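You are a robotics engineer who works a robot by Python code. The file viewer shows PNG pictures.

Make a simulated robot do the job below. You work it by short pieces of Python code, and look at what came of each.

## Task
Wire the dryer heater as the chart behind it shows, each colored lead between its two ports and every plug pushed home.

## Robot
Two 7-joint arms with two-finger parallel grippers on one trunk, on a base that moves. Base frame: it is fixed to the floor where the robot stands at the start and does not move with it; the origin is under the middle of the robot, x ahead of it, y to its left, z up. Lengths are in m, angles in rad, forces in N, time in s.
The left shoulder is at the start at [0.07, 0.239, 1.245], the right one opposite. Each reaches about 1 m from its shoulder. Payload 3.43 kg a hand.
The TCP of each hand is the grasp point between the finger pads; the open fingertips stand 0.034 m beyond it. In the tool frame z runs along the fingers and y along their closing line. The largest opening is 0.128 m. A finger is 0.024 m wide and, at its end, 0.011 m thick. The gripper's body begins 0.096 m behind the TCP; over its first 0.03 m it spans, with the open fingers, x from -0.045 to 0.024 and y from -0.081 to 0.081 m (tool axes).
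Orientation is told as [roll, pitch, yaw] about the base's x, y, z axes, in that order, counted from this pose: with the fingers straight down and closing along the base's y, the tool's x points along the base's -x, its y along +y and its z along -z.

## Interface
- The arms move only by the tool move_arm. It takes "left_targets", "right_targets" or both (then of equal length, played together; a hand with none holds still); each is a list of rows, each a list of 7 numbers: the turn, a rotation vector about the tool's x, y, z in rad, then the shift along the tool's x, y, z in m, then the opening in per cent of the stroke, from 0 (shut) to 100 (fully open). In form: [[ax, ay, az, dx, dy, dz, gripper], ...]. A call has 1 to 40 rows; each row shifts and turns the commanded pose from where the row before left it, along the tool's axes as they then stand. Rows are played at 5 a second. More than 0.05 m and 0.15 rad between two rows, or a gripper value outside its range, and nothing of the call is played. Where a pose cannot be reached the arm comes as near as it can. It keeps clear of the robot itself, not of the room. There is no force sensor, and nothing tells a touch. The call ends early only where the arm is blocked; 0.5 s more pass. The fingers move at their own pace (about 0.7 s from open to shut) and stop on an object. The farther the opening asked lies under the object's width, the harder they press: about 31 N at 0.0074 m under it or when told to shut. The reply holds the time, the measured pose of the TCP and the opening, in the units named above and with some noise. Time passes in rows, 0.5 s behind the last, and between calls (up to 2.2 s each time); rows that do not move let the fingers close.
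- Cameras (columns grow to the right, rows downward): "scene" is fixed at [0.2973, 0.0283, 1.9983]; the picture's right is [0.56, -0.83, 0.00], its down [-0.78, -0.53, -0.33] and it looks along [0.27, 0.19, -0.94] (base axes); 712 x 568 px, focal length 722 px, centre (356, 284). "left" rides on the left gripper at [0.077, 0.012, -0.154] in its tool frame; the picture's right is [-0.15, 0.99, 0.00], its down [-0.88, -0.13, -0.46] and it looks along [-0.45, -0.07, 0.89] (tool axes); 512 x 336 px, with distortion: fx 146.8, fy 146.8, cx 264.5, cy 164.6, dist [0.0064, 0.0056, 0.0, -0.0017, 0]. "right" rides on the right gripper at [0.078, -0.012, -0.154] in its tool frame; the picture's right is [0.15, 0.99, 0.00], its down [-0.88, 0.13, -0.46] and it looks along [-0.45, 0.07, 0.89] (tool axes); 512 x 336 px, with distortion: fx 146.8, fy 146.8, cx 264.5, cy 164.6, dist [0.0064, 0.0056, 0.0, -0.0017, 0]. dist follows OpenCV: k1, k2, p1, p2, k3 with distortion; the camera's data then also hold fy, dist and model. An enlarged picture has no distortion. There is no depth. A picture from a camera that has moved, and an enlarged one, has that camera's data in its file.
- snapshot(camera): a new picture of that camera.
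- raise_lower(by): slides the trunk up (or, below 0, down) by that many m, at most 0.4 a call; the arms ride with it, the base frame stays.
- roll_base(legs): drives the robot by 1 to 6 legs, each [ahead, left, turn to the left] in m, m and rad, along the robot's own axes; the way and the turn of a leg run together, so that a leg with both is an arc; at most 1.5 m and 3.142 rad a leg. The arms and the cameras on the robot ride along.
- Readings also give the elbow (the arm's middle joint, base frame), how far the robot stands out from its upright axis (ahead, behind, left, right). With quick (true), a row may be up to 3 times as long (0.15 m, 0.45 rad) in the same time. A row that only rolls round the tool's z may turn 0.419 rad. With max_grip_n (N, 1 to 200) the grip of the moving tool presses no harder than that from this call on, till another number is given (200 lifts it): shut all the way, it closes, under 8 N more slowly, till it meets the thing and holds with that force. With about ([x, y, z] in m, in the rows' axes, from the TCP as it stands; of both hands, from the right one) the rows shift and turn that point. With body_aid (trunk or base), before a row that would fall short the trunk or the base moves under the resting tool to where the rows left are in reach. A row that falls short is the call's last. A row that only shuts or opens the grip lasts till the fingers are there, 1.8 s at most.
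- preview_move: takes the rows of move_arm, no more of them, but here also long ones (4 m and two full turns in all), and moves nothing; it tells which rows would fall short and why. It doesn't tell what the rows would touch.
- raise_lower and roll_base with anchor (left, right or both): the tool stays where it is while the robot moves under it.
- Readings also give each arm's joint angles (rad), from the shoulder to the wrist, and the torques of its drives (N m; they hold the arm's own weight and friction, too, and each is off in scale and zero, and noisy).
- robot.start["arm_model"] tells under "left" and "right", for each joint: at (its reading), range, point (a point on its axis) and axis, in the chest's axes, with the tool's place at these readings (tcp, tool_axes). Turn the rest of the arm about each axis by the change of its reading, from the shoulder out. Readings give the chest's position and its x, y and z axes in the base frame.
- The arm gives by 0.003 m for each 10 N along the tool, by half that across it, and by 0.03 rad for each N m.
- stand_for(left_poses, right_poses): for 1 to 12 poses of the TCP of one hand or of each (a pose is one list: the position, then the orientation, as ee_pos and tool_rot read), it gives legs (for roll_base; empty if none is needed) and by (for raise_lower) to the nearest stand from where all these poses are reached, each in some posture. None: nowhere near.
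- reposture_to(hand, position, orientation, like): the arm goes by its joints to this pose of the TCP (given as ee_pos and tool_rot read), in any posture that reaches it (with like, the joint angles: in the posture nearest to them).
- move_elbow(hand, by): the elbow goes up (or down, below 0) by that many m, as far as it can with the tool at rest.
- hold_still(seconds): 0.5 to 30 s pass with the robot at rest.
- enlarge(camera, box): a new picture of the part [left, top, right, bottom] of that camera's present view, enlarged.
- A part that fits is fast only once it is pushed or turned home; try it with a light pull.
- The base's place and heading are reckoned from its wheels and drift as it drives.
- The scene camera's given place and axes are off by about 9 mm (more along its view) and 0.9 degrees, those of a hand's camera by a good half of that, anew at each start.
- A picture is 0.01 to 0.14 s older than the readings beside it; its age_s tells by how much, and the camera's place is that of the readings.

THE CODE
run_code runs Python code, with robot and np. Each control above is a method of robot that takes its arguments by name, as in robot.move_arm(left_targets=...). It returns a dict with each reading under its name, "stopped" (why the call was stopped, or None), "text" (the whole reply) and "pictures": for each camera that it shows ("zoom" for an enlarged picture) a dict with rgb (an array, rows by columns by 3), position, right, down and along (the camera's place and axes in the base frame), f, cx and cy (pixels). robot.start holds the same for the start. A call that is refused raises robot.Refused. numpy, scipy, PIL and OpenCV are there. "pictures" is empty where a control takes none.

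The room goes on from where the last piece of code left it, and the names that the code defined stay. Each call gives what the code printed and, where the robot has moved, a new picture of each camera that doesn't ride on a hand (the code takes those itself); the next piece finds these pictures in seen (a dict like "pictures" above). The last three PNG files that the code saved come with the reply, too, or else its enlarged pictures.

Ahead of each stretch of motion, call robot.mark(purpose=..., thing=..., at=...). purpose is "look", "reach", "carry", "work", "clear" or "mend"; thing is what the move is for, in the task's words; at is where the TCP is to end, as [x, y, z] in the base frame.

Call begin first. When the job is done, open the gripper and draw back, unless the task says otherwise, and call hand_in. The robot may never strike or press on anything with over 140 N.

Request:
begin()

```text
The code runs in /workdir/runs/start0.
clock: 0.0
left_ee_pos: [0.4399, 0.5953, 1.1382]
left_tool_rot: [0.001, 0.0, 0.001]
left_opening: 0.1277
left_joint angles: [-0.016, 1.829, 0.119, 1.82, 1.845, -1.602, 0.272]
left_joint torques: [12.1, 21.32, 7.89, -2.91, -0.11, 0.37, -0.09]
left_elbow: [0.1041, 0.6536, 1.3577]
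right_ee_pos: [0.3624, 0.0204, 1.1491]
right_tool_rot: [0.0, 0.002, 0.0]
right_opening: 0.1279
right_joint angles: [1.923, 0.222, -1.464, 2.208, -1.189, 1.511, -1.148]
right_joint torques: [19.82, 1.27, 5.71, -3.65, 0.19, 0.07, 0.09]
right_elbow: [0.4675, -0.3028, 1.3952]
trunk travel left (down, up): [-0.725, 0.215]
robot x, y, heading: [-0.0012, -0.0008, 0.001]
stands out: [0.555, 0.299, 0.73, 0.373]
chest position: [0.0035, 0.003, 1.245]
chest axes: [[1.0, 0.0, -0.003], [0.0, 1.0, -0.0021], [0.003, 0.0021, 1.0]]
at 0 s; pictures: scene
```

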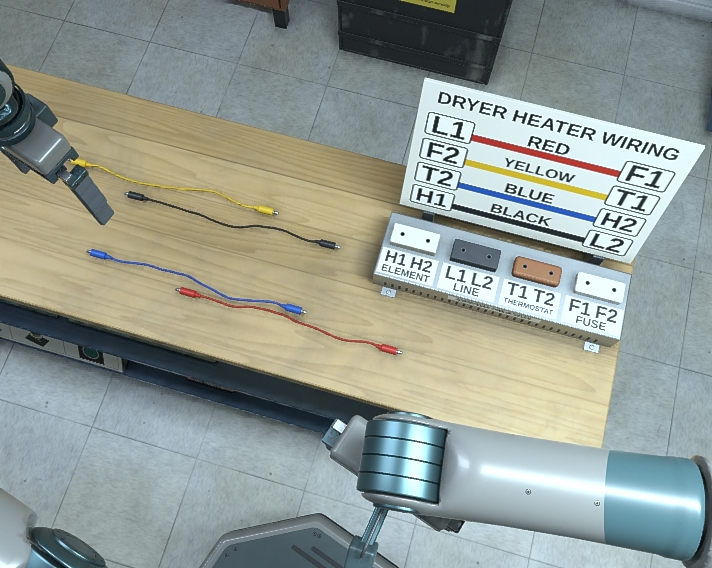

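```python
import numpy as np, json
from PIL import Image
print(robot.start.keys())
for k,v in robot.start.items():
    if k not in('pictures',): print(k, v if k!='text' else '')
for k,v in robot.start['pictures'].items():
    print(k,{a:b for a,b in v.items() if a!='rgb'})
r=robot.enlarge(camera='scene',box=[360,190,650,380])
print(r['text'])
print({a:b for a,b in r['pictures']['zoom'].items() if a!='rgb'}, r['pictures']['zoom']['rgb'].shape)
r=robot.enlarge(camera='scene',box=[380,60,712,290])
r=robot.enlarge(camera='scene',box=[60,140,420,380])
```

```text
dict_keys(['stopped', 'text', 'clock', 'left_ee_pos', 'left_tool_rot', 'left_opening', 'left_joint angles', 'left_joint torques', 'left_elbow', 'right_ee_pos', 'right_tool_rot', 'right_opening', 'right_joint angles', 'right_joint torques', 'right_elbow', 'trunk travel left (down, up)', 'robot x, y, heading', 'stands out', 'chest position', 'chest axes', 'pictures', 'arm_model'])
stopped None
text 
clock 0.0
left_ee_pos [0.4399, 0.5953, 1.1382]
left_tool_rot [0.001, 0.0, 0.001]
left_opening 0.1277
left_joint angles [-0.016, 1.829, 0.119, 1.82, 1.845, -1.602, 0.272]
left_joint torques [12.1, 21.32, 7.89, -2.91, -0.11, 0.37, -0.09]
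left_elbow [0.1041, 0.6536, 1.3577]
right_ee_pos [0.3624, 0.0204, 1.1491]
right_tool_rot [0.0, 0.002, 0.0]
right_opening 0.1279
right_joint angles [1.923, 0.222, -1.464, 2.208, -1.189, 1.511, -1.148]
right_joint torques [19.82, 1.27, 5.71, -3.65, 0.19, 0.07, 0.09]
right_elbow [0.4675, -0.3028, 1.3952]
trunk travel left (down, up) [-0.725, 0.215]
robot x, y, heading [-0.0012, -0.0008, 0.001]
stands out [0.555, 0.299, 0.73, 0.373]
chest position [0.0035, 0.003, 1.245]
chest axes [[1.0, 0.0, -0.003], [0.0, 1.0, -0.0021], [0.003, 0.0021, 1.0]]
arm_model {'left': {'at': [-0.01501, 1.82911, 0.11851, 1.82003, 1.84464, -1.60239, 0.2714], 'range': [[-1.15192, 2.96706], [-0.40143, 2.56563], [-2.56563, 2.56563], [0.03491, 2.51327], [-2.86234, 2.86234], [-2.00713, 2.00713], [-3.00197, 3.00197]], 'point': [[0.0662, 0.1606, 0.0009], [0.0662, 0.2368, 0.0011], [0.0666, 0.361, 0.0342], [0.1, 0.6497, 0.1147], [0.2118, 0.6512, 0.1275], [0.4322, 0.5899, 0.1357], [0.4325, 0.5901, 0.0807]], 'axis': [[0.0, -1.0, -0.0021], [0.9999, 0.0, -0.012], [-0.0031, -0.9663, -0.2575], [0.1067, 0.2558, -0.9608], [-0.9628, 0.2679, -0.0356], [-0.2679, -0.9634, -0.0048], [-0.0052, -0.0035, 1.0]], 'slides': [False, False, False, False, False, False, False], 'tcp': [0.4334, 0.5907, -0.1003], 'tool_axes': [[-1.0, -0.0002, -0.0052], [-0.0002, 1.0, 0.0035], [0.0052, 0.0035, -1.0]]}, 'right': {'at': [1.923, 0.22183, -1.46485, 2.20749, -1.18857, 1.51093, -1.14912], 'range': [[-1.15192, 2.96706], [-0.40143, 2.56563], [-2.56563, 2.56563], [0.03491, 2.51327], [-2.86234, 2.86234], [-2.00713, 2.00713], [-3.00197, 3.00197]], 'point': [[0.0662, -0.1659, 0.0002], [0.0662, -0.2421, 0.0], [0.1838, -0.2705, 0.0436], [0.4636, -0.305, 0.1509], [0.4468, -0.1939, 0.1569], [0.3534, 0.0146, 0.1435], [0.3537, 0.0148, 0.0885]], 'axis':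 [[0.0, -1.0, -0.0021], [0.3477, 0.002, -0.9376], [0.9146, -0.2208, 0.3387], [-0.3676, -0.1051, 0.924], [-0.4083, 0.9109, -0.0588], [-0.9124, -0.4093, -0.0058], [0.0049, 0.0033, -1.0]], 'slides': [False, False, False, False, False, False, False], 'tcp': [0.3545, 0.0154, -0.0925], 'tool_axes': [[-1.0, 0.0, -0.0049], [0.0, 1.0, 0.0033], [0.0049, 0.0033, -1.0]]}}
scene {'position': array([0.2973, 0.0283, 1.9983]), 'right': array([ 0.5604, -0.8282,  0.    ]), 'down': array([-0.7816, -0.5289, -0.3306]), 'along': array([ 0.2738,  0.1853, -0.9438]), 'f': 721.7, 'cx': 356.0, 'cy': 284.0, 'age_s': 0.104}
right {'position': array([0.2833, 0.0092, 1.303 ]), 'right': array([-1.459e-01,  9.893e-01, -6.000e-04]), 'down': array([0.8808, 0.1302, 0.4554]), 'along': array([ 0.4506,  0.066 , -0.8903]), 'f': 146.8, 'cx': 264.5, 'cy': 164.6, 'fy': 146.8, 'dist': array([ 0.0064,  0.0056,  0.    , -0.0017,  0.    ]), 'model': 'radial', 'age_s': 0.044}
left {'position': array([0.3622, 0.6065, 1.2923]), 'right': array([1.446e-01, 9.895e-01, 1.000e-04]), 'down': array([ 0.8812, -0.1288,  0.4548]), 'along': array([ 0.45  , -0.0658, -0.8906]), 'f': 146.8, 'cx': 264.5, 'cy': 164.6, 'fy': 146.8, 'dist': array([ 0.0064,  0.0056,  0.    , -0.0017,  0.    ]), 'model': 'radial', 'age_s': 0.036}
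2.46 times; it has an f, cx and cy of its own
{'position': array([0.2973, 0.0283, 1.9983]), 'right': array([ 0.5604, -0.8282,  0.    ]), 'down': array([-0.7816, -0.5289, -0.3306]), 'along': array([ 0.2738,  0.1853, -0.9438]), 'f': 1771.9, 'cx': -9.8, 'cy': 281.5, 'age_s': 0.104} (568, 712, 3)
at 0 s; pictures: 002_zoom.png, 003_zoom.png, 004_zoom.png
```

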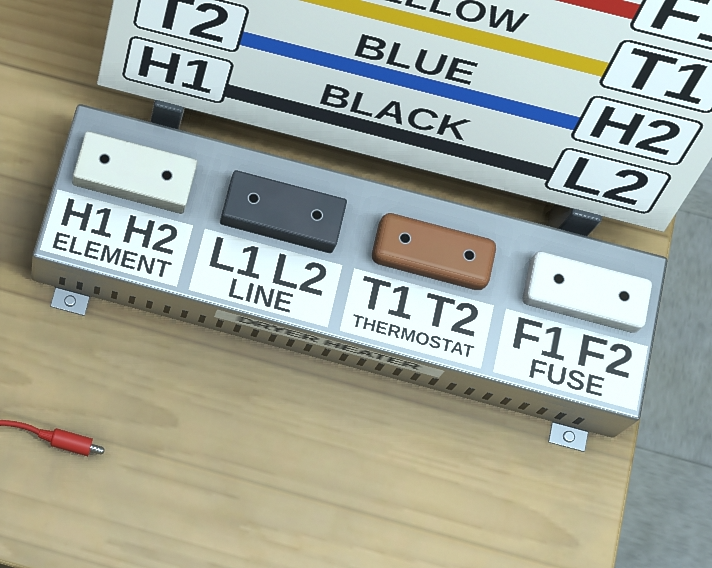

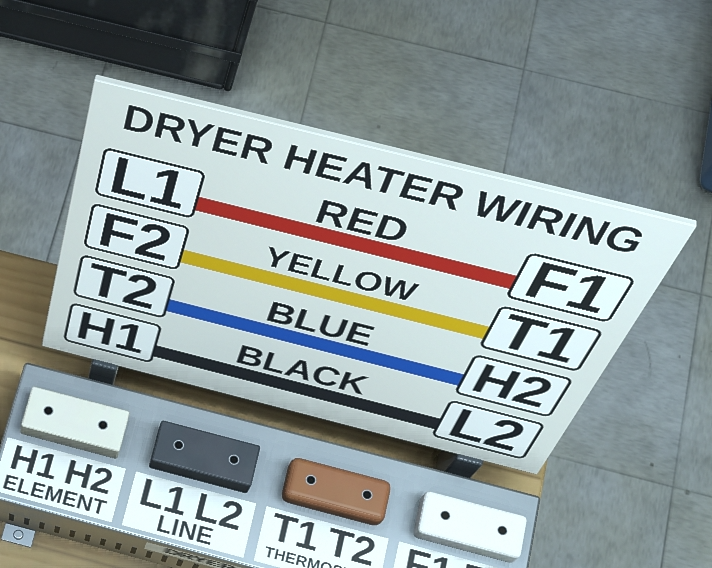

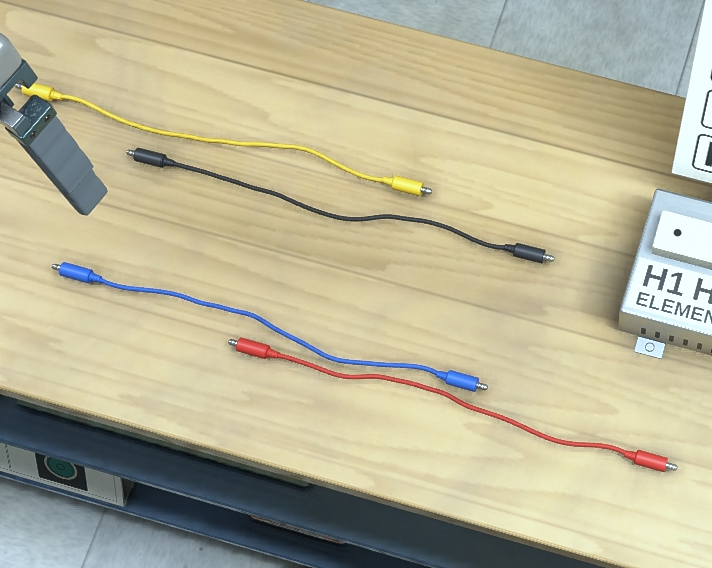

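```python
import cv2
def save(p,name,scale=1):
    im=Image.fromarray(np.asarray(p['rgb']).astype(np.uint8))
    if scale!=1: im=im.resize((int(im.width*scale),int(im.height*scale)),Image.LANCZOS)
    im.save(name)
P0={}
for c in ['left','right','scene']:
    r=robot.snapshot(camera=c); P0[c]=r['pictures'][c]
save(P0['left'],'l.png',2); save(P0['right'],'r.png',2)
```

```text
at 0 s; pictures: l.png, r.png
```

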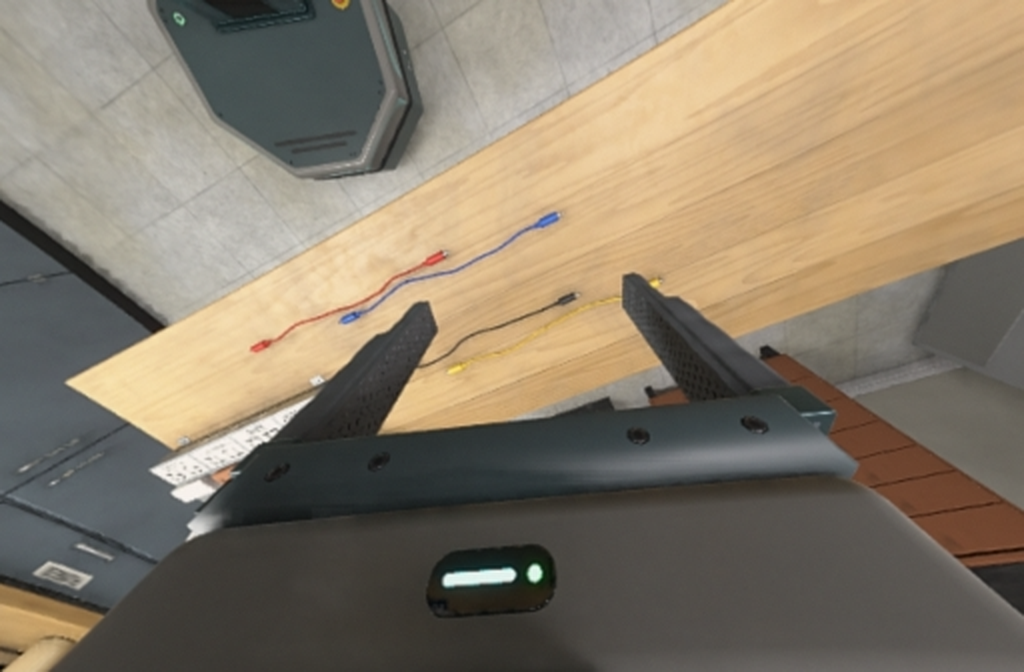

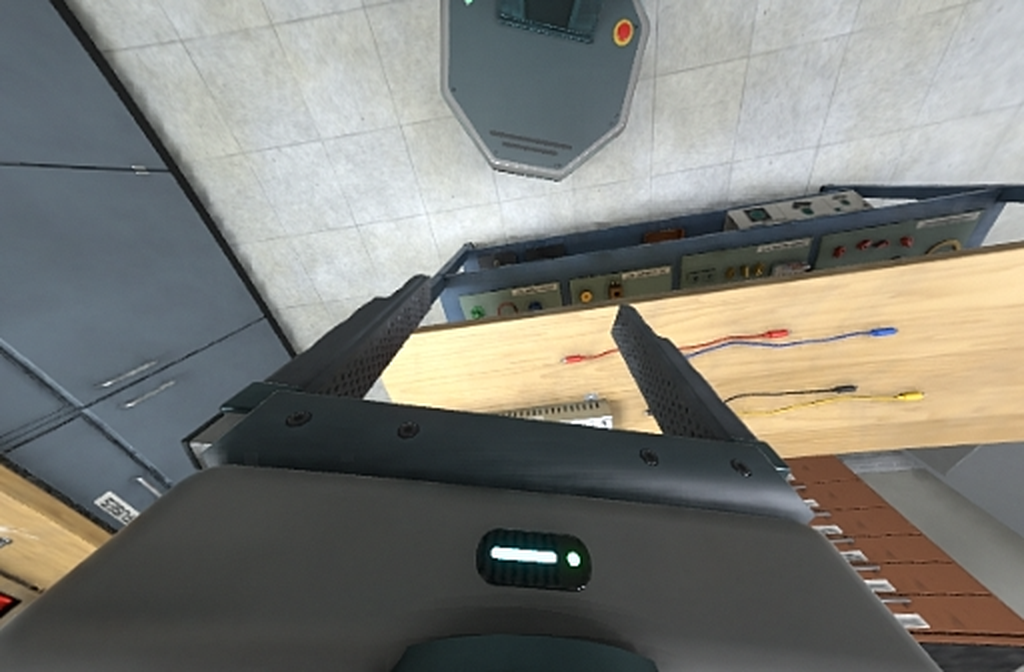

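```python
def zoom(cam,box,name=None,scale=1):
    r=robot.enlarge(camera=cam,box=box); p=r['pictures']['zoom']
    if name: save(p,name,scale)
    return p
Z={}
Z['a']=zoom('scene',[320,290,440,385],'za.png')
Z['b']=zoom('scene',[80,220,200,315],'zb.png')
Z['c']=zoom('scene',[240,180,360,275],'zc.png')
for k in Z: print({a:b for a,b in Z[k].items() if a in('f','cx','cy')})
```

```text
{'f': 4282.1, 'cx': 213.6, 'cy': -33.4}
{'f': 4282.1, 'cx': 1637.6, 'cy': 381.9}
{'f': 4282.1, 'cx': 688.3, 'cy': 619.2}
at 0 s; pictures: za.png, zb.png, zc.png
```

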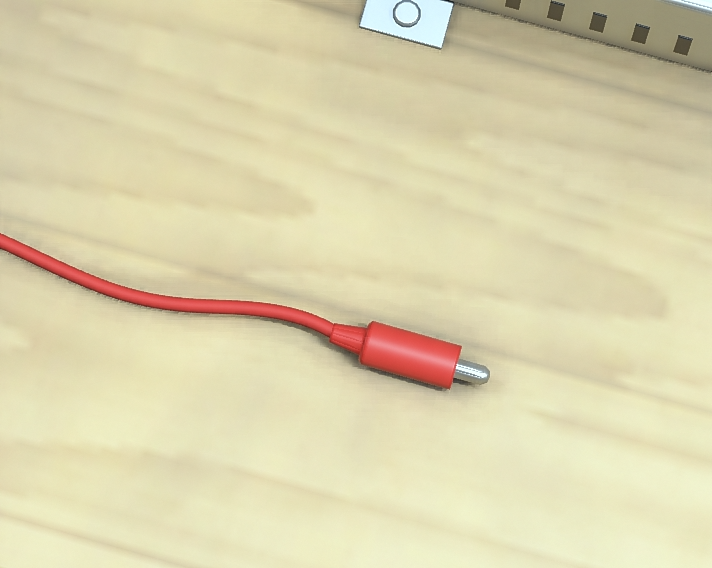

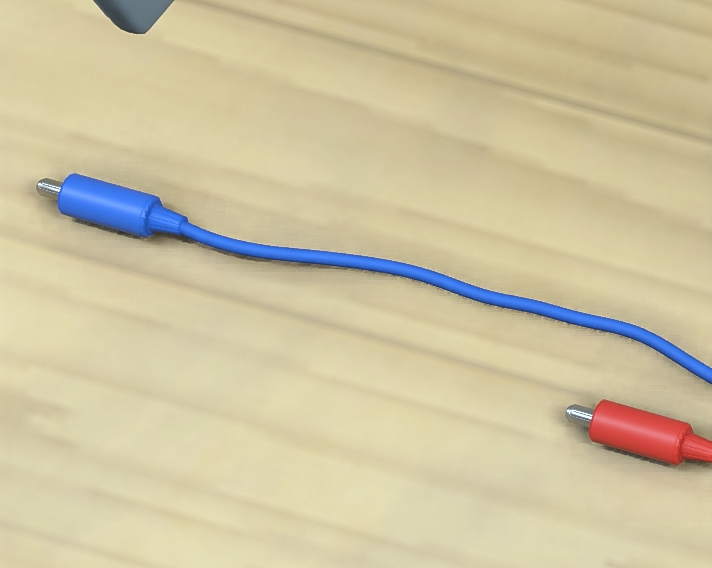

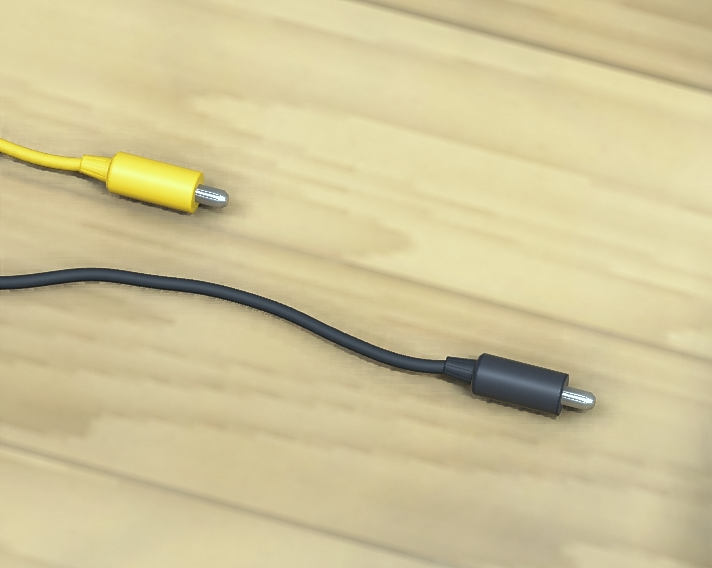

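```python
Z['l1']=zoom('left',[110,90,340,200],'za.png')
Z['r1']=zoom('right',[260,130,490,240],'zb.png')
Z['s1']=zoom('scene',[60,120,420,400],'zc.png')
for k in ['l1','r1','s1']: print(Z[k]['rgb'].shape,{a:b for a,b in Z[k].items() if a!='rgb'})
```

```text
(333, 512, 3) {'position': array([0.3622, 0.6065, 1.2923]), 'right': array([1.446e-01, 9.895e-01, 1.000e-04]), 'down': array([ 0.8812, -0.1288,  0.4548]), 'along': array([ 0.45  , -0.0658, -0.8906]), 'f': 330.9, 'cx': 341.7, 'cy': 210.2, 'age_s': 0.036}
(333, 512, 3) {'position': array([0.2833, 0.0092, 1.303 ]), 'right': array([-1.459e-01,  9.893e-01, -6.000e-04]), 'down': array([0.8808, 0.1302, 0.4554]), 'along': array([ 0.4506,  0.066 , -0.8903]), 'f': 337.8, 'cx': 10.2, 'cy': 119.6, 'age_s': 0.044}
(568, 712, 3) {'position': array([0.2973, 0.0283, 1.9983]), 'right': array([ 0.5604, -0.8282,  0.    ]), 'down': array([-0.7816, -0.5289, -0.3306]), 'along': array([ 0.2738,  0.1853, -0.9438]), 'f': 1427.4, 'cx': 585.4, 'cy': 331.5, 'age_s': 0.104}
at 0 s; pictures: za.png, zb.png, zc.png
```

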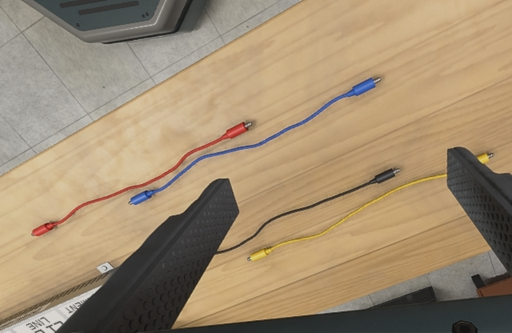

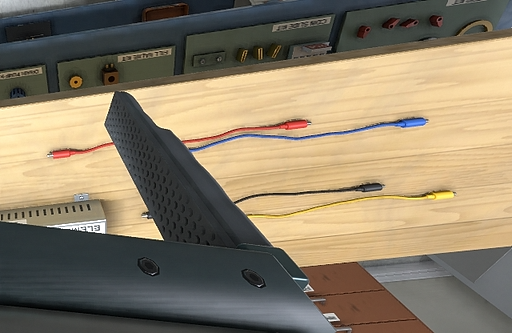

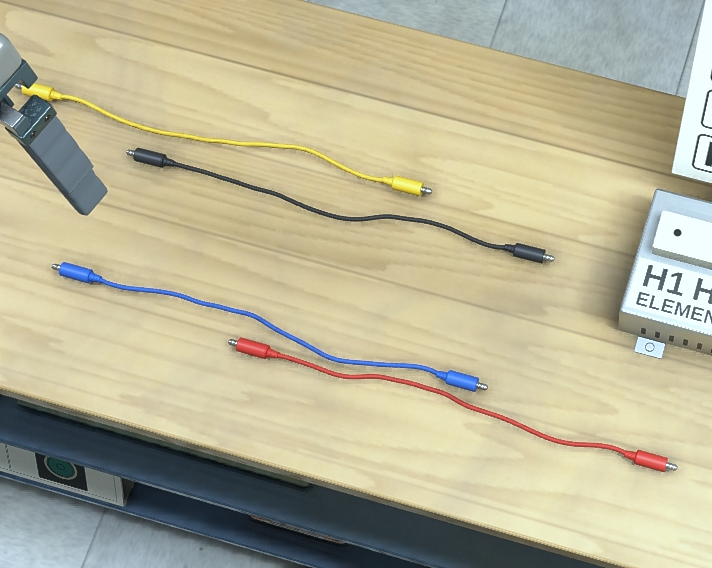

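```python
def ray(p,u,v):
    x=(u-p['cx'])/p['f']; y=(v-p['cy'])/p.get('fy',p['f'])
    if 'dist' in p:
        x,y=cv2.undistortPoints(np.array([[[u,v]]],float),np.array([[p['f'],0,p['cx']],[0,p['fy'],p['cy']],[0,0,1]]),np.array(p['dist']))[0,0]
    d=x*np.array(p['right'])+y*np.array(p['down'])+np.array(p['along'])
    return np.array(p['position'],float), d/np.linalg.norm(d)
def tri(rays):
    A=np.zeros((3,3));b=np.zeros(3)
    for o,d in rays:
        M=np.eye(3)-np.outer(d,d);A+=M;b+=M@o
    X=np.linalg.solve(A,b)
    return X,[float(np.linalg.norm(np.cross(X-o,d))) for o,d in rays]
def onz(p,u,v,z):
    o,d=ray(p,u,v); return o+d*(z-o[2])/d[2]
def proj(p,X):
    q=np.array(X)-p['position']; x=q@p['right']/(q@p['along']); y=q@p['down']/(q@p['along'])
    if 'dist' in p:
        k1,k2,p1,p2,k3=p['dist']; r2=x*x+y*y; s=1+k1*r2+k2*r2*r2+k3*r2**3
        x,y=x*s+2*p1*x*y+p2*(r2+2*x*x), y*s+p1*(r2+2*y*y)+2*p2*x*y
    return np.array([p['f']*x+p['cx'],p['f']*y+p['cy']])
np.set_printoptions(precision=4,suppress=True,linewidth=150)
obs={'redR':dict(s1=(651,461),l1=(43,229),r1=(61,154)),
'redL':dict(s1=(252,348),l1=(236,130),r1=(297,124)),
'blueL':dict(s1=(76,272),l1=(363,86.5),r1=(414,122.5)),
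'blueR':dict(s1=(462,381),l1=(141,197)),
'blackL':dict(s1=(149,157),l1=(385,176),r1=(372,187.5)),
'yelL':dict(s1=(39,91),r1=(443,195)),
'yelR':dict(s1=(407,185),l1=(260,254)),
'foot':dict(s1=(650,347),l1=(105,268),r1=(82,197))}
for k,o in obs.items():
    X,e=tri([ray(Z[c],*uv) for c,uv in o.items()]); print(k,X,np.round(e,4))
    if 'l1' in o and 'r1' in o: print('    hands',tri([ray(Z[c],*o[c]) for c in('l1','r1')]))
```

```text
redR [0.5525 0.134  0.8681] [0.0135 0.0091 0.0071]
    hands (array([0.5481, 0.1274, 0.8655]), [0.0033227512795599044, 0.0033227512795599534])
redL [0.4497 0.4623 0.8696] [0.0112 0.0082 0.006 ]
    hands (array([0.4466, 0.4566, 0.8665]), [0.003398702856781534, 0.0033987028567813863])
blueL [0.4212 0.6294 0.8684] [0.01   0.0083 0.0051]
    hands (array([0.4186, 0.6244, 0.8662]), [0.004277242016961201, 0.0042772420169612515])
blueR [0.5204 0.3059 0.8792] [0.0091 0.0091]
blackL [0.5412 0.6477 0.8648] [0.011  0.0086 0.0047]
    hands (array([0.5387, 0.6414, 0.8633]), [0.003396994855605912, 0.003396994855605872])
yelL [0.5461 0.7928 0.8494] [0.0018 0.0018]
yelR [0.6373 0.4455 0.8787] [0.0097 0.0097]
foot [0.6354 0.188  0.8627] [0.0141 0.0086 0.007 ]
    hands (array([0.6309, 0.1813, 0.8604]), [0.0018614348816204812, 0.0018614348816203728])
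at 0 s; pictures: none, as the robot has not moved
```

```python
Z['pH']=zoom('scene',[368,205,488,300],'za.png')
Z['pF']=zoom('scene',[520,258,640,353],'zb.png')
Z['fin']=zoom('scene',[20,135,140,230],'zc.png')
Z['pM']=zoom('scene',[445,225,565,320])
```

```text
at 0 s; pictures: za.png, zb.png, zc.png
```

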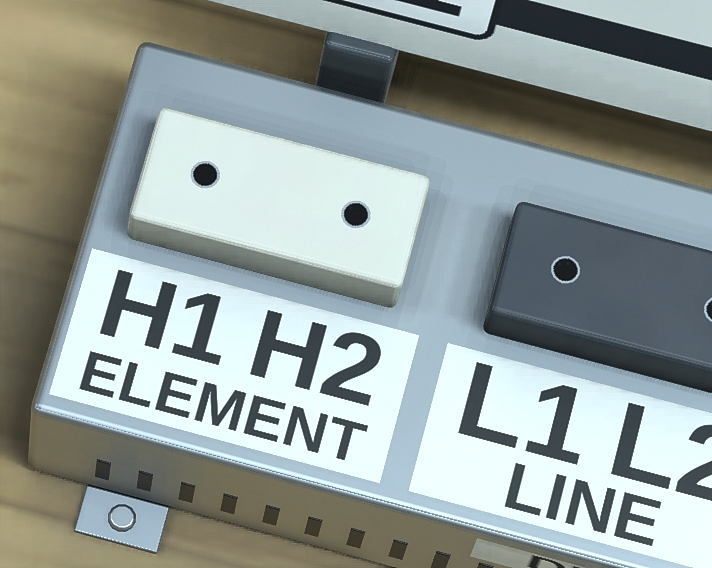

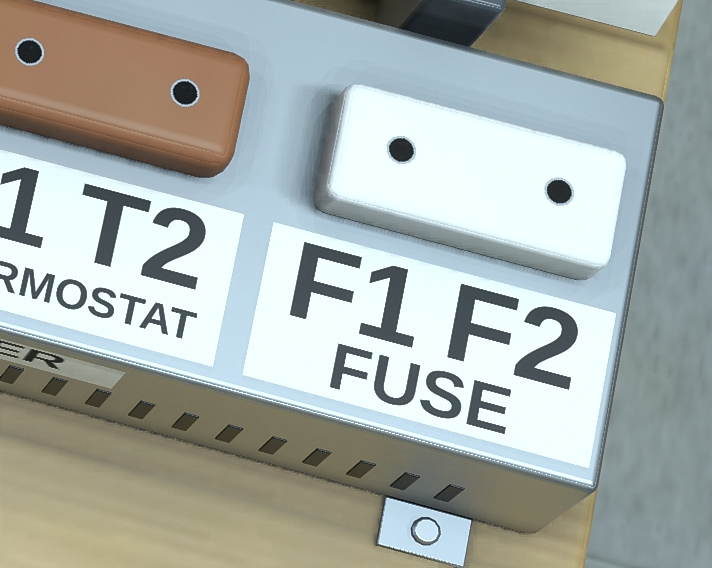

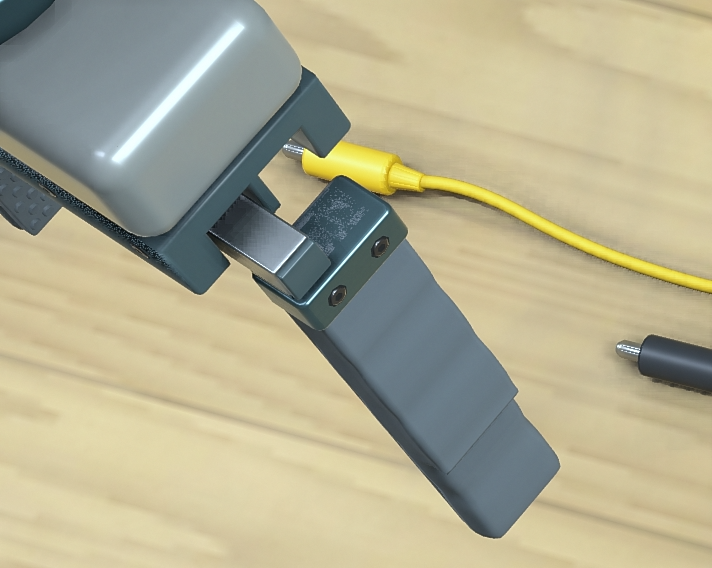

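```python
Z['lbox']=zoom('left',[70,180,170,270],'za.png',1.5)
Z['rbox']=zoom('right',[235,180,335,240],'zb.png',1.5)
save(Z['pM'],'zc.png')
for k in ['pH','pF','pM','fin','lbox','rbox']: print(k,Z[k]['rgb'].shape,{a:b for a,b in Z[k].items() if a in('f','cx','cy')})
```

```text
pH (568, 712, 3) {'f': 4282.1, 'cx': -71.2, 'cy': 470.9}
pF (568, 712, 3) {'f': 4282.1, 'cx': -973.1, 'cy': 156.4}
pM (568, 712, 3) {'f': 4282.1, 'cx': -528.1, 'cy': 352.2}
fin (568, 712, 3) {'f': 4282.1, 'cx': 1993.6, 'cy': 886.2}
lbox (333, 512, 3) {'f': 547.9, 'cx': 781.2, 'cy': -55.9}
rbox (333, 512, 3) {'f': 751.9, 'cx': 150.6, 'cy': -65.9}
at 0 s; pictures: za.png, zb.png, zc.png
```

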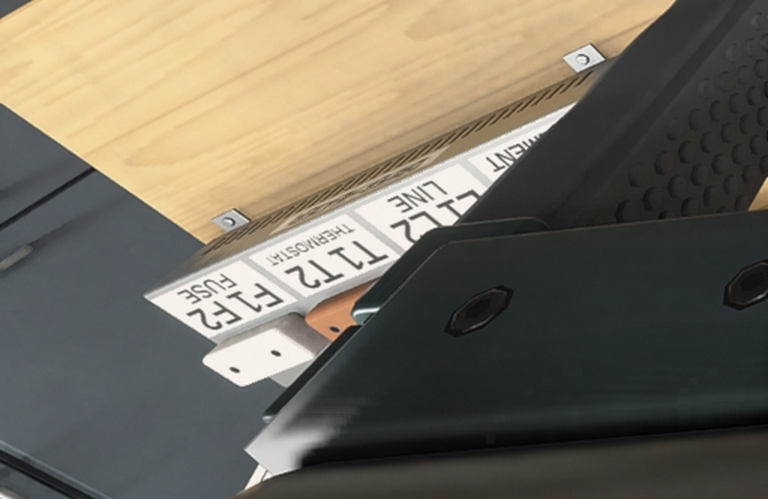

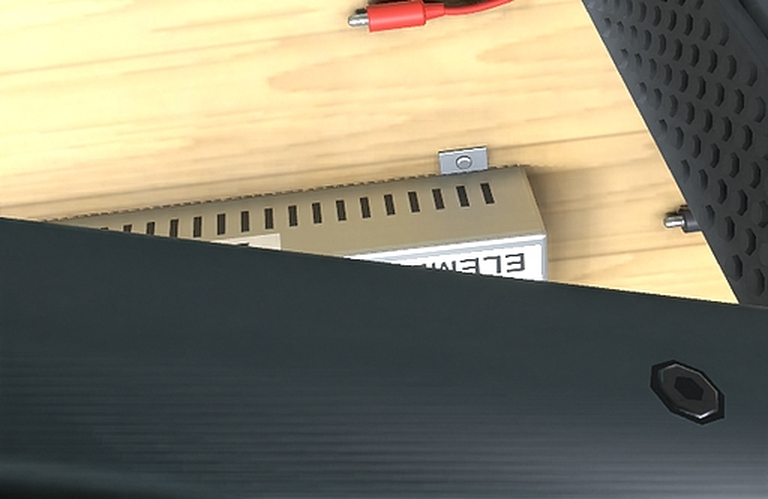

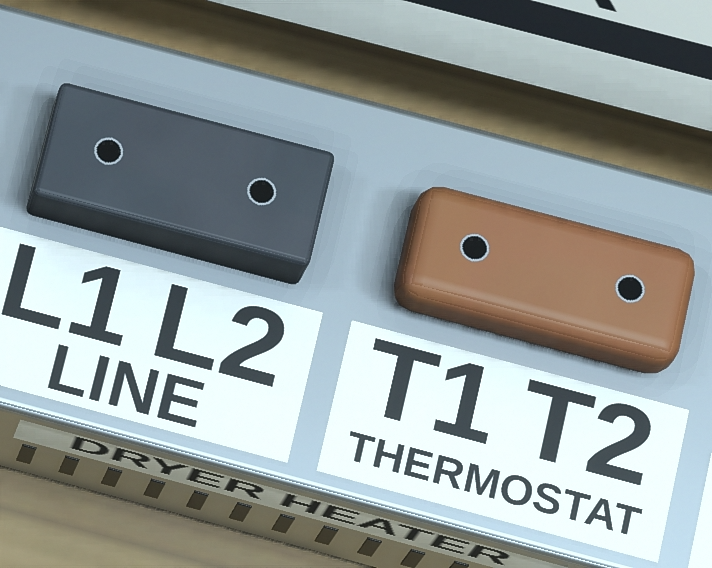

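```python
ports_px={'H1':('pH',205,174),'H2':('pH',356,214),'L1':('pM',108,151),'L2':('pM',261,191),'T1':('pM',474,247),'T2':('pM',629,288),'F1':('pF',401,149),'F2':('pF',559,191)}
for k,(u,v) in {'F1':(276,353),'F2':(235,370),'T2':(335,329)}.items():
    c,a,b=ports_px[k]; print(k,tri([ray(Z[c],a,b),ray(Z['lbox'],u/1.5,v/1.5)]))
print('footR',tri([ray(Z['pF'],425,530),ray(Z['lbox'],230/1.5,220/1.5)]))
print('footL',tri([ray(Z['pH'],122,517),ray(Z['lbox'],583/1.5,59/1.5)]), tri([ray(Z['rbox'],463/1.5,162/1.5),ray(Z['lbox'],583/1.5,59/1.5)]))
# box height from vertical edges
b=onz(Z['pF'],533,533,0.86); print(b)
for z in (0.9,0.91,0.92): print(z,onz(Z['pF'],597,487,z))
b=onz(Z['rbox'],526/1.5,168/1.5,0.86); print(b)
for z in (0.9,0.91,0.92): print(z,onz(Z['rbox'],546/1.5,234/1.5,z))
for k,(c,a,b) in ports_px.items(): print(k,onz(Z[c],a,b,0.925))
S=P0['scene']
for nm,uv in dict(tfl=(0,297),tfr=(601,446),tbr=(634,261),tbl=(20,68)).items(): print(nm,onz(S,*uv,0.86))
for k,o in obs.items(): print(k,onz(Z['s1'],*o['s1'],0.866))
print('blackR',onz(Z['s1'],529,253,0.866))
print('red ends',onz(Z['a'],366,342,.866),onz(Z['a'],456,367,.866),onz(Z['a'],490,376,.866),onz(Z['a'],333,333,.866))
print('dia',np.linalg.norm(onz(Z['a'],462,346,.866)-onz(Z['a'],450,389,.866)))
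for z in (0.95,1.0,1.05,1.1,1.15): print(z,onz(S,426,78,z),onz(S,704,145,z))
print(onz(S,400,202,.92),onz(S,632,263,.92))
```

```text
F1 (array([ 0.7968, -0.0651,  0.9356]), [0.012503580544597272, 0.012503580544597126])
F2 (array([ 0.8096, -0.1048,  0.9354]), [0.01259873920747884, 0.012598739207478664])
T2 (array([ 0.7792, -0.0102,  0.9358]), [0.01211737409962626, 0.012117374099626183])
footR (array([ 0.7344, -0.1267,  0.8699]), [0.013138995930393258, 0.013138995930393122])
footL (array([0.6319, 0.1941, 0.8731]), [0.010506651872805922, 0.010506651872805854]) (array([0.6314, 0.1803, 0.8603]), [0.002815100279158199, 0.0028151002791583133])
[ 0.7678 -0.1501  0.86  ]
0.9 [ 0.772  -0.1521  0.9   ]
0.91 [ 0.7677 -0.1504  0.91  ]
0.92 [ 0.7633 -0.1488  0.92  ]
[0.6343 0.213  0.86  ]
0.9 [0.64   0.2145 0.9   ]
0.91 [0.6311 0.2094 0.91  ]
0.92 [0.6223 0.2043 0.92  ]
H1 [0.7217 0.2247 0.925 ]
H2 [0.7348 0.1844 0.925 ]
L1 [0.7526 0.129  0.925 ]
L2 [0.7657 0.0889 0.925 ]
T1 [0.7838 0.0334 0.925 ]
T2 [ 0.7968 -0.0066  0.925 ]
F1 [ 0.815  -0.0622  0.925 ]
F2 [ 0.828  -0.1024  0.925 ]
tfl [0.2773 0.7286 0.86  ]
tfr [ 0.62   -0.2116  0.86  ]
tbr [ 0.9249 -0.1142  0.86  ]
tbl [0.6299 1.0107 0.86  ]
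redR [0.5632 0.1437 0.866 ]
redL [0.4573 0.4736 0.866 ]
blueL [0.4268 0.6406 0.866 ]
blueR [0.5323 0.3111 0.866 ]
blackL [0.5455 0.659  0.866 ]
yelL [0.5408 0.7824 0.866 ]
yelR [0.6507 0.4553 0.866 ]
foot [0.6447 0.1981 0.866 ]
blackR [0.6577 0.3306 0.866 ]
red ends [0.5595 0.1557 0.866 ] [0.5673 0.1316 0.866 ] [0.5704 0.1226 0.866 ] [0.5565 0.1645 0.866 ]
dia 0.012462372271603066
0.95 [0.9776 0.3442 0.95  ] [ 1.1246 -0.1053  0.95  ]
1.0 [0.9452 0.3291 1.    ] [ 1.0851 -0.099   1.    ]
1.05 [0.9127 0.314  1.05  ] [ 1.0457 -0.0926  1.05  ]
1.1 [0.8803 0.299  1.1   ] [ 1.0062 -0.0862  1.1   ]
1.15 [0.8478 0.2839 1.15  ] [ 0.9667 -0.0798  1.15  ]
[0.7694 0.2602 0.92  ] [ 0.887  -0.1056  0.92  ]
at 0 s; pictures: none, as the robot has not moved
```

```python
from scipy.spatial.transform import Rotation as Rot, Slerp
from scipy.optimize import least_squares
AM=robot.start['arm_model']
R0=np.diag([-1.,1,-1])
def rpy2R(r): return Rot.from_euler('xyz',r).as_matrix()@R0
def R2rpy(R): return Rot.from_matrix(R@R0.T).as_euler('xyz')
CH=[np.array(robot.start['chest position']),np.array(robot.start['chest axes']).T]
def fk(h,q,ch=None,pts=False):
    m=AM[h]; ch=ch or CH; R=ch[1].copy(); t=ch[0].copy(); P=[]
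    for i in range(7):
        p=np.array(m['point'][i]); a=np.array(m['axis'][i]); a=a/np.linalg.norm(a)
        P.append(R@p+t)
        Ri=Rot.from_rotvec(a*(q[i]-m['at'][i])).as_matrix()
        t=t+R@(p-Ri@p); R=R@Ri
    X=R@np.array(m['tcp'])+t; RR=R@np.array(m['tool_axes']).T
    return (X,RR,np.array(P)) if pts else (X,RR)
print(fk('left',robot.start['left_joint angles']))
def ik(h,p,R,q0,w=0.02,ch=None):
    lo,hi=np.array(AM[h]['range']).T
    def f(q):
        X,RR=fk(h,q,ch); return np.r_[(X-p)*10,Rot.from_matrix(RR@R.T).as_rotvec()*3,w*(q-q0)]
    s=least_squares(f,np.clip(q0,lo+.051,hi-.051),bounds=(lo+.05,hi-.05),max_nfev=60)
    return s.x,np.linalg.norm(s.fun[:6])
ang=np.radians(18); F=np.array([np.cos(ang),np.sin(ang),0]); L=np.array([-np.sin(ang),np.cos(ang),0]); UP=np.array([0,0,1.])
TH=np.radians(25)
def R_pick(a,th=TH):
    a=np.array([a[0],a[1],0.]); a/=np.linalg.norm(a)
    z=-np.cos(th)*UP+np.sin(th)*a; x=-np.cos(th)*a-np.sin(th)*UP
    return np.c_[x,np.cross(z,x),z]
def R_ins(yaw,th=TH):
    f=np.array([np.cos(yaw),np.sin(yaw),0]); z=np.cos(th)*f-np.sin(th)*UP; x=np.sin(th)*f+np.cos(th)*UP
    return np.c_[x,np.cross(z,x),z]
off=np.array([-0.015,-0.017,0])
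PORT={k:onz(Z[c],a,b,0.925)+off for k,(c,a,b) in ports_px.items()}
def tcp_for(pt,R): return pt-R[:,2]*0.03
seq=[('redR',np.array([.548,.127,.866]),R_pick(-L)),('F1',PORT['F1']+[0,0,.018],R_ins(ang)),('redL',np.array([.6,.2,.866]),R_pick(L-0.5*F)),('L1',PORT['L1']+[0,0,.018],R_ins(ang)),
('yelR',np.array([.637,.44,.866]),R_pick(-L)),('F2',PORT['F2']+[0,0,.018],R_ins(ang)),('yelL',np.array([.62,.12,.866]),R_pick(L-0.8*F)),('H1',PORT['H1']+[0,0,.018],R_ins(ang))]
ql=np.array(robot.start['left_joint angles'])
for nm,q in [('same',ql+[0,0,0,0,0,0,-1.3]),('flip',np.array([0.3,1.4,0,1.5,-1.3,1.6,1.5]))]:
    print(nm)
    pp=None
    for k,pt,R in seq:
        p=tcp_for(pt,R)
        if pp is None: q,e=ik('left',p,R,q)
        else:
            sl=Slerp([0,1],Rot.from_matrix([pR,R]))
            for s in np.linspace(0,1,7)[1:]: q,e=ik('left',pp+(p-pp)*s,sl(s).as_matrix(),q)
        pp,pR=p,R
        print(k,np.round(q,2),round(e,4),fk('left',q,pts=True)[2][3])
for i in range(4):
    r=robot.snapshot(camera='left'); print(r.get('left_ee_pos'),r.get('left_tool_rot'),r['pictures']['left']['position'],r['pictures']['left']['along'])
print(r['text'])
print(onz(P0['right'],25,0,0),onz(P0['right'],145,175,0))
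```

```text
(array([0.4367, 0.5933, 1.1419]), array([[-1.    , -0.0007,  0.002 ],
       [-0.0007,  1.    ,  0.0008],
       [-0.002 ,  0.0008, -1.    ]]))
same
redR [-1.1   2.52  0.53  2.11  1.49 -0.28  0.09] 0.4419 [0.4008 0.4773 1.3816]
F1 [-1.1   2.52  0.88  2.13  0.52 -0.89 -1.05] 3.2121 [0.402  0.4703 1.3904]
redL [-1.1   2.52  0.72  1.89  1.88 -1.08 -2.94] 1.5229 [0.4018 0.4732 1.3861]
L1 [-1.1   2.52  0.72  2.18  0.43 -1.08 -0.91] 1.7756 [0.4018 0.4732 1.3861]
yelR [-1.1   2.31  0.27  1.46  2.81 -0.64 -1.6 ] 0.1364 [0.3469 0.5507 1.3505]
F2 [-1.1   2.52  0.91  2.12  0.53 -0.85 -1.07] 3.5361 [0.4019 0.4699 1.391 ]
yelL [-1.1   2.52  0.78  1.89  1.97 -1.02 -2.74] 2.0124 [0.4019 0.4721 1.3876]
H1 [-1.1   2.52  0.6   2.22  0.34 -1.18 -0.81] 1.1437 [0.4012 0.4759 1.383 ]
flip
redR [ 0.55  0.48 -0.5   2.03 -2.13  1.79  2.76] 0.0004 [0.2963 0.4233 0.9299]
F1 [ 1.36 -0.12 -1.82  1.23 -2.81  1.57  1.87] 0.0001 [0.4806 0.158  1.1506]
redL [ 1.43  0.4  -1.72  1.37 -1.57  1.78  0.2 ] 0.0001 [0.4723 0.3764 1.1843]
L1 [ 1.5   0.31 -2.01  1.85 -2.81  1.67  2.1 ] 0.0003 [0.4845 0.342  1.2006]
yelR [ 1.19  1.11 -1.38  1.4  -1.32  1.17  2.06] 0.0001 [0.2759 0.609  1.1701]
F2 [ 1.47 -0.28 -2.04  1.03 -2.58  1.43  1.98] 0.0002 [0.4702 0.0948 1.1899]
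yelL [ 1.46  0.21 -1.79  1.13 -1.42  1.72  0.34] 0.0001 [0.492  0.2985 1.193 ]
H1 [ 1.68  0.43 -2.3   2.04 -2.81  1.6   2.32] 0.0007 [0.4687 0.3976 1.266 ]
None None [0.3622 0.6065 1.2923] [ 0.45   -0.0658 -0.8906]
None None [0.3622 0.6065 1.2923] [ 0.45   -0.0658 -0.8906]
None None [0.3622 0.6065 1.2923] [ 0.45   -0.0658 -0.8906]
None None [0.3622 0.6065 1.2923] [ 0.45   -0.0658 -0.8906]
taken
[ 0.0537 -1.4745  0.    ] [ 1.2401 -1.0869  0.    ]
at 0 s; pictures: none, as the robot has not moved
```

```python
TH=np.radians(20)
def R_pick(a,th=None):
    th=TH if th is None else th
    a=np.array([a[0],a[1],0.]); a/=np.linalg.norm(a)
    z=-np.cos(th)*UP+np.sin(th)*a; x=-np.cos(th)*a-np.sin(th)*UP
    return np.c_[x,np.cross(z,x),z]
def R_ins(yaw,th=None):
    th=TH if th is None else th
    f=np.array([np.cos(yaw),np.sin(yaw),0]); z=np.cos(th)*f-np.sin(th)*UP; x=np.sin(th)*f+np.cos(th)*UP
    return np.c_[x,np.cross(z,x),z]
last=dict(robot.start)
def meas(h,r=None):
    r=r or last; return np.array(r[h+'_ee_pos']),rpy2R(r[h+'_tool_rot'])
cmd={h:list(meas(h))+[100.] for h in('left','right')}
from scipy.interpolate import CubicSpline, PchipInterpolator
from scipy.spatial.transform import RotationSpline
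def plan(h,wps,v=0.045,w=0.135,n=None,nmin=2,ease=True):
    """wps: list of (p,R,grip); smooth path from the commanded pose; returns list of poses"""
    W=[tuple(cmd[h])]+[tuple(x) for x in wps]
    d=[max(np.linalg.norm(b[0]-a[0])/v,Rot.from_matrix(a[1].T@b[1]).magnitude()/w,1e-3) for a,b in zip(W,W[1:])]
    s=np.r_[0,np.cumsum(d)]
    Pp=PchipInterpolator(s,np.array([x[0] for x in W])) if len(W)>2 else (lambda t: W[0][0]+np.outer(np.atleast_1d(t)/s[-1],W[1][0]-W[0][0]))
    Rs=Slerp(s,Rot.from_matrix([x[1] for x in W]))
    t=np.linspace(0,s[-1],400); p=Pp(t); Rr=Rs(t)
    ds=np.maximum(np.linalg.norm(np.diff(p,axis=0),axis=1)/v,(Rr[:-1].inv()*Rr[1:]).magnitude()/w)+1e-9
    S=np.r_[0,np.cumsum(ds)]
    N=n or max(nmin,int(np.ceil(S[-1]+(1.5 if ease else 0))))
    wt=np.ones(N)
    if ease and N>=4: wt[0]=wt[-1]=0.4; wt[1]=wt[-2]=0.85
    u=np.cumsum(wt)/wt.sum()*S[-1]; tt=np.clip(np.interp(u,S,t),0,s[-1]); tt[-1]=s[-1]
    return [(pp,RR,float(g)) for pp,RR,g in zip(Pp(tt),Rs(tt).as_matrix(),np.interp(tt,s,[x[2] for x in W]))]
def rows_of(h,poses):
    p,R,_=cmd[h]; out=[]
    for q,Q,g in poses:
        out.append([float(x) for x in np.r_[Rot.from_matrix(R.T@Q).as_rotvec(),R.T@(q-p),g]]); p,R=q,Q
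    return out
LOG=[]
def run(left=None,right=None,quiet=False,**kw):
    global last
    a={}
    if left: a['left_targets']=rows_of('left',left)
    if right: a['right_targets']=rows_of('right',right)
    r=robot.move_arm(**a,**kw); last=r
    for h,ps in(('left',left),('right',right)):
        if ps:
            cmd[h]=list(ps[-1]); p,R=meas(h)
            if not quiet: print(h,'t',r['clock'],'stop',r['stopped'],'pos',p,'err mm',np.round((p-cmd[h][0])*1e3,1),'rot err mrad',np.round(Rot.from_matrix(R@cmd[h][1].T).as_rotvec()*1e3,1),'open',r[h+'_opening'],'\n   q',r[h+'_joint angles'],'tau',r[h+'_joint torques'])
    LOG.append({k:v for k,v in r.items() if k!='pictures'})
    if r['stopped']: print(r['text'])
    return r
def prev(left=None,right=None):
    a={}
    if left: a['left_targets']=rows_of('left',left)
    if right: a['right_targets']=rows_of('right',right)
    print(robot.preview_move(**a)['text'])
# right hand: stands clear beside the bench end, camera toward the row of ports
def R_nat(yaw,pitch):
    R=R_ins(yaw,pitch); return R@np.diag([-1.,-1,1])
Rr_=R_nat(ang+np.radians(22),np.radians(22))
Cr=PORT['F2']-0.26*L-0.20*F+0.115*UP
pr_=Cr-Rr_@np.array([0.078,-0.012,-0.154])
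print('right park',pr_,R2rpy(Rr_))
def campose(h,p,R):
    p0,Rm=meas(h,robot.start); c=dict(robot.start['pictures'][h]); c.pop('rgb')
    c['position']=p+R@Rm.T@(c['position']-p0)
    for k in('right','down','along'): c[k]=R@Rm.T@c[k]
    return c
c=campose('right',pr_,Rr_)
for k in PORT: print(k,proj(c,PORT[k]))
print('table pt',proj(c,[0.6,0.2,0.86]),proj(c,[0.65,0.05,0.86]))
aR=np.array([0.309,-0.951,0]); shoulder=np.array([.548,.127,.866])+aR*0.0125
Rg=R_pick(aR); pg=shoulder-aR*0.026+UP*0.0308
hov=pg-Rg[:,2]*0.13
pl=plan('left',[(hov,Rg,45)]); prr=plan('right',[(pr_,Rr_,100)])
print(len(pl),len(prr),hov)
N=max(len(pl),len(prr)); pl=plan('left',[(hov,Rg,45)],n=N); prr=plan('right',[(pr_,Rr_,100)],n=N)
prev(pl,prr)
q=np.array(robot.start['left_joint angles'])
for p,R,g in pl: q,e=ik('left',p,R,q)
print(q,e)
q=np.array(robot.start['right_joint angles'])
for p,R,g in prr: q,e=ik('right',p,R,q)
print(q,e,fk('right',q,pts=True)[2])
```

```text
right park [ 0.8272 -0.3088  1.0546] [-0.     -1.1868  0.6981]
H1 [426.8546 134.3277]
H2 [420.216  131.7291]
L1 [410.2071 127.7597]
L2 [402.028  124.5504]
T1 [389.4417 119.5533]
T2 [379.2433 115.4566]
F1 [363.0384 108.9544]
F2 [349.6738 103.4992]
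table pt [509.8065 103.6542] [488.577   81.8135]
12 15 [0.5301 0.1821 1.019 ]
every row is in reach
[-0.9669  2.4126  0.7258  2.128   1.8278 -0.6617 -0.1455] 8.745150589883525e-06
[ 1.9033  0.7607 -2.5156  1.3788 -2.1258 -0.3776 -2.3055] 7.07647226513456e-05 [[ 0.0697 -0.1629  1.2453]
 [ 0.0697 -0.2391  1.2453]
 [ 0.1577 -0.3278  1.2757]
 [ 0.3841 -0.5207  1.3258]
 [ 0.4844 -0.5146  1.2752]
 [ 0.6596 -0.4494  1.1431]
 [ 0.6986 -0.4166  1.1225]]
at 0 s; pictures: scene
```

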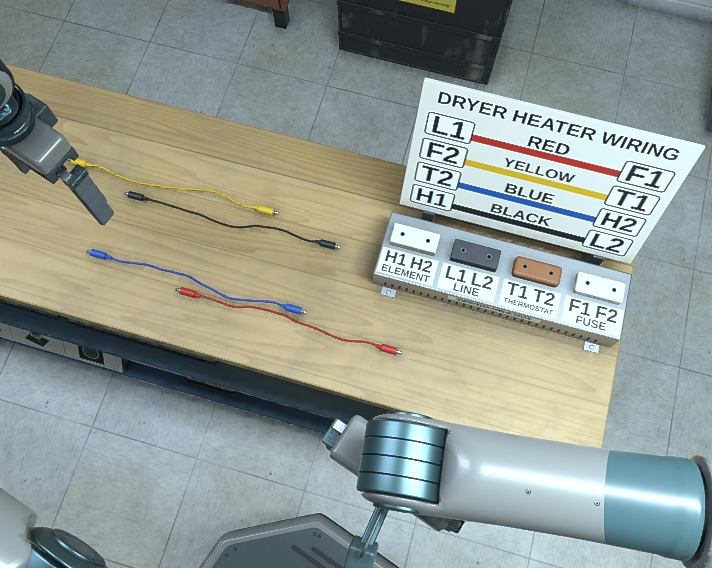

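```python
def ins_tcp(port,R,gap=0.0):  # shoulder 0.026 along the plug from the TCP, axis 0.0308 off
    a_t=np.array([-np.cos(TH),0,np.sin(TH)]); d_t=np.array([np.sin(TH),0,np.cos(TH)])
    return port+UP*gap-R@(a_t*0.026+d_t*0.0308)
def pick_tcp(center,a): 
    a=np.array(a)/np.linalg.norm(a); return center+a*0.0125-a*0.026+UP*0.0308
Ri=R_ins(ang)
chain=[(hov,Rg,45),(pg,Rg,45),(ins_tcp(PORT['F1'],Ri,.03),Ri,45)]
a2=L-0.5*F; chain+=[(pick_tcp(PORT['F1']*[1,1,0]+[0,0,.866]+0.25*L-0.15*F,a2),R_pick(a2),45),(ins_tcp(PORT['L1'],Ri,.0),Ri,45)]
chain+=[(pick_tcp(np.array([.637,.44,.866]),-L),R_pick(-L),45),(ins_tcp(PORT['F2'],Ri,.0),Ri,45)]
chain+=[(pick_tcp(PORT['F2']*[1,1,0]+[0,0,.866]+0.25*L-0.15*F,a2),R_pick(a2),45),(ins_tcp(PORT['H1'],Ri,.0),Ri,45)]
r=robot.preview_move(left_targets=rows_of('left',chain)); print(r['text'],r.keys())
```

```text
left hand would fall short: row 2, 3, 4, 5, 6, 7, 8, 9 (row 2: joint 1, 2 at its end (1 is at the shoulder); short by 0.025 m and 0.0 rad; another posture of the arm reaches the last pose; with body_aid the robot looks for a place from which the rows are in reach) dict_keys(['stopped', 'text', 'left hand would fall short', 'pictures'])
at 0 s; pictures: scene
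```

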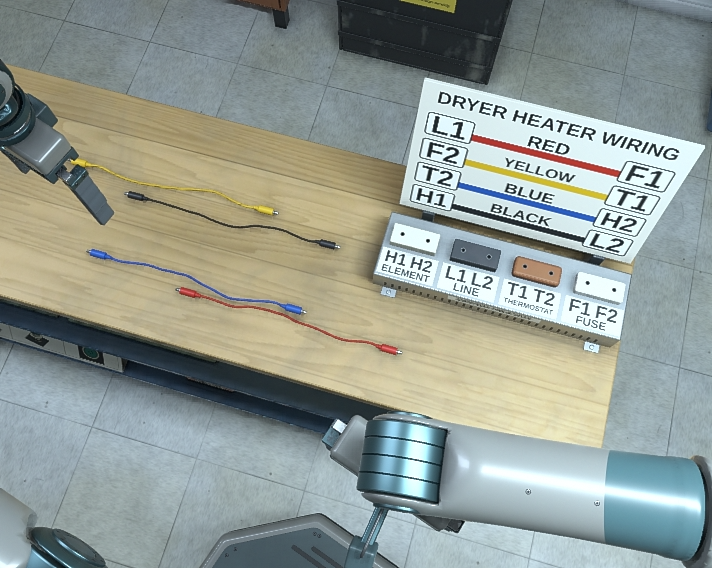

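```python
def ik2(h,p,R,q0,ez,ch=None):
    lo,hi=np.array(AM[h]['range']).T
    def f(q):
        X,RR,P=fk(h,q,ch,True); return np.r_[(X-p)*10,Rot.from_matrix(RR@R.T).as_rotvec()*3,0.005*(q-q0),(P[3][2]-ez)*0.5]
    s=least_squares(f,np.clip(q0,lo+.031,hi-.031),bounds=(lo+.03,hi-.03),max_nfev=100)
    return s.x,np.linalg.norm(s.fun[:6])
for ez in(1.15,1.22,1.28):
    q=np.array([1.3,0.8,-1.4,1.9,1.5,-1.3,-0.6]); print('ez',ez)
    for p,R,g in chain:
        q,e=ik2('left',p,R,q,ez); print(np.round(q,2),round(e,3),fk('left',q,pts=True)[2][3])
qh,e=ik2('left',hov,Rg,np.array([1.3,0.8,-1.4,1.9,1.5,-1.3,-0.6]),1.24)
print(qh)
for s in np.linspace(0,1,11):
    X,RR,P=fk('left',ql+(qh-ql)*s,pts=True); print(round(s,1),X,RR[:,2],P[3])
```

```text
ez 1.15
[ 1.2   0.87 -1.09  2.13  1.49 -1.51 -0.07] 0.0 [0.3539 0.5475 1.1502]
[ 1.27  0.79 -1.53  2.02  1.31 -1.16 -0.02] 0.0 [0.3785 0.5227 1.1497]
[ 1.36 -0.11 -1.8   1.27  0.24 -1.64 -1.27] 0.0 [0.4809 0.1593 1.1507]
[ 1.34  0.3  -1.55  1.44  1.48 -1.83 -2.78] 0.0 [0.4772 0.3364 1.1498]
[ 1.36  0.33 -1.91  1.84  0.13 -1.76 -1.14] 0.0 [0.4737 0.35   1.1496]
[ 1.09  1.08 -1.18  1.43  1.65 -1.3  -0.99] 0.0 [0.2792 0.6025 1.15  ]
[ 1.36 -0.26 -1.92  1.03  0.33 -1.51 -1.21] 0.0 [0.4646 0.1002 1.1502]
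[ 1.34  0.2  -1.54  1.32  1.47 -1.83 -2.8 ] 0.0 [0.4851 0.2931 1.1499]
[ 1.34  0.57 -1.92  2.04  0.03 -1.73 -1.16] 0.0 [0.4347 0.445  1.1496]
ez 1.22
[ 1.47  0.92 -1.45  2.13  1.56 -1.29 -0.06] 0.0 [0.3541 0.5607 1.2199]
[ 1.52  0.77 -1.88  2.02  1.37 -0.93  0.04] 0.0 [0.3979 0.5158 1.2197]
[ 1.55 -0.19 -2.1   1.27  0.53 -1.54 -1.04] 0.0 [0.4847 0.1316 1.2206]
[ 1.53  0.28 -1.86  1.44  1.7  -1.59 -2.79] 0.0 [0.4895 0.3272 1.2197]
[ 1.55  0.24 -2.17  1.84  0.32 -1.7  -0.89] 0.0 [0.4918 0.3151 1.2196]
[ 1.49  1.09 -1.8   1.43  1.89 -1.07 -1.04] 0.0 [0.2941 0.6052 1.2196]
[ 1.55 -0.37 -2.31  1.03  0.72 -1.38 -0.98] 0.0 [0.4597 0.062  1.2168]
[ 1.53  0.17 -1.88  1.32  1.73 -1.59 -2.81] 0.0 [0.4963 0.2834 1.2199]
[ 1.55  0.47 -2.21  2.04  0.18 -1.71 -0.9 ] 0.0 [0.4629 0.4109 1.2195]
ez 1.28
[ 1.71  0.91 -1.77  2.13  1.62 -1.1  -0.06] 0.0 [0.3548 0.5593 1.2796]
[ 1.72  0.7  -2.16  2.02  1.43 -0.73  0.08] 0.0 [0.4137 0.4947 1.2797]
[ 1.72 -0.32 -2.4   1.27  0.82 -1.38 -0.83] 0.0 [0.4684 0.0839 1.2805]
[ 1.69  0.21 -2.14  1.44  1.91 -1.38 -2.84] 0.0 [0.4936 0.3004 1.2795]
[ 1.71  0.11 -2.4   1.84  0.47 -1.6  -0.66] 0.0 [0.4972 0.2642 1.2794]
[ 1.79  1.01 -2.31  1.43  2.16 -0.88 -1.16] 0.0 [0.3163 0.5899 1.2789]
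[ 1.56 -0.37 -2.32  1.03  0.72 -1.38 -0.97] 0.004 [0.4597 0.062  1.2175]
[ 1.69  0.1  -2.17  1.32  1.98 -1.38 -2.87] 0.0 [0.4976 0.2548 1.2792]
[ 1.71  0.33 -2.45  2.04  0.31 -1.65 -0.66] 0.0 [0.4808 0.3595 1.2794]
[ 1.5497  0.9225 -1.5572  2.1277  1.5771 -1.2262 -0.0548]
0.0 [0.4367 0.5933 1.1419] [ 0.002   0.0008 -1.    ] [0.104  0.6529 1.358 ]
0.1 [0.4321 0.5872 1.1045] [ 0.0314 -0.0727 -0.9969] [0.0922 0.6624 1.3191]
0.2 [0.4372 0.5663 1.0682] [ 0.0581 -0.1481 -0.9873] [0.0926 0.6674 1.2795]
0.3 [0.4504 0.5322 1.0369] [ 0.0794 -0.2206 -0.9722] [0.1049 0.6679 1.2424]
0.4 [0.4687 0.4874 1.0135] [ 0.0937 -0.2855 -0.9538] [0.1278 0.664  1.2108]
0.5 [0.4888 0.4347 0.9992] [ 0.1003 -0.3386 -0.9356] [0.1596 0.6558 1.1875]
0.6 [0.5072 0.3779 0.9938] [ 0.1002 -0.3762 -0.9211] [0.1978 0.6436 1.1744]
0.7 [0.5212 0.3205 0.9956] [ 0.0962 -0.3953 -0.9135] [0.2394 0.6277 1.1729]
0.8 [0.5294 0.2665 1.0021] [ 0.0925 -0.3938 -0.9146] [0.2814 0.6085 1.1837]
0.9 [0.5319 0.2193 1.0106] [ 0.0941 -0.3705 -0.9241] [0.3206 0.5863 1.2063]
1.0 [0.5301 0.1821 1.019 ] [ 0.1057 -0.3253 -0.9397] [0.3543 0.5615 1.2398]
at 0 s; pictures: none, as the robot has not moved
```

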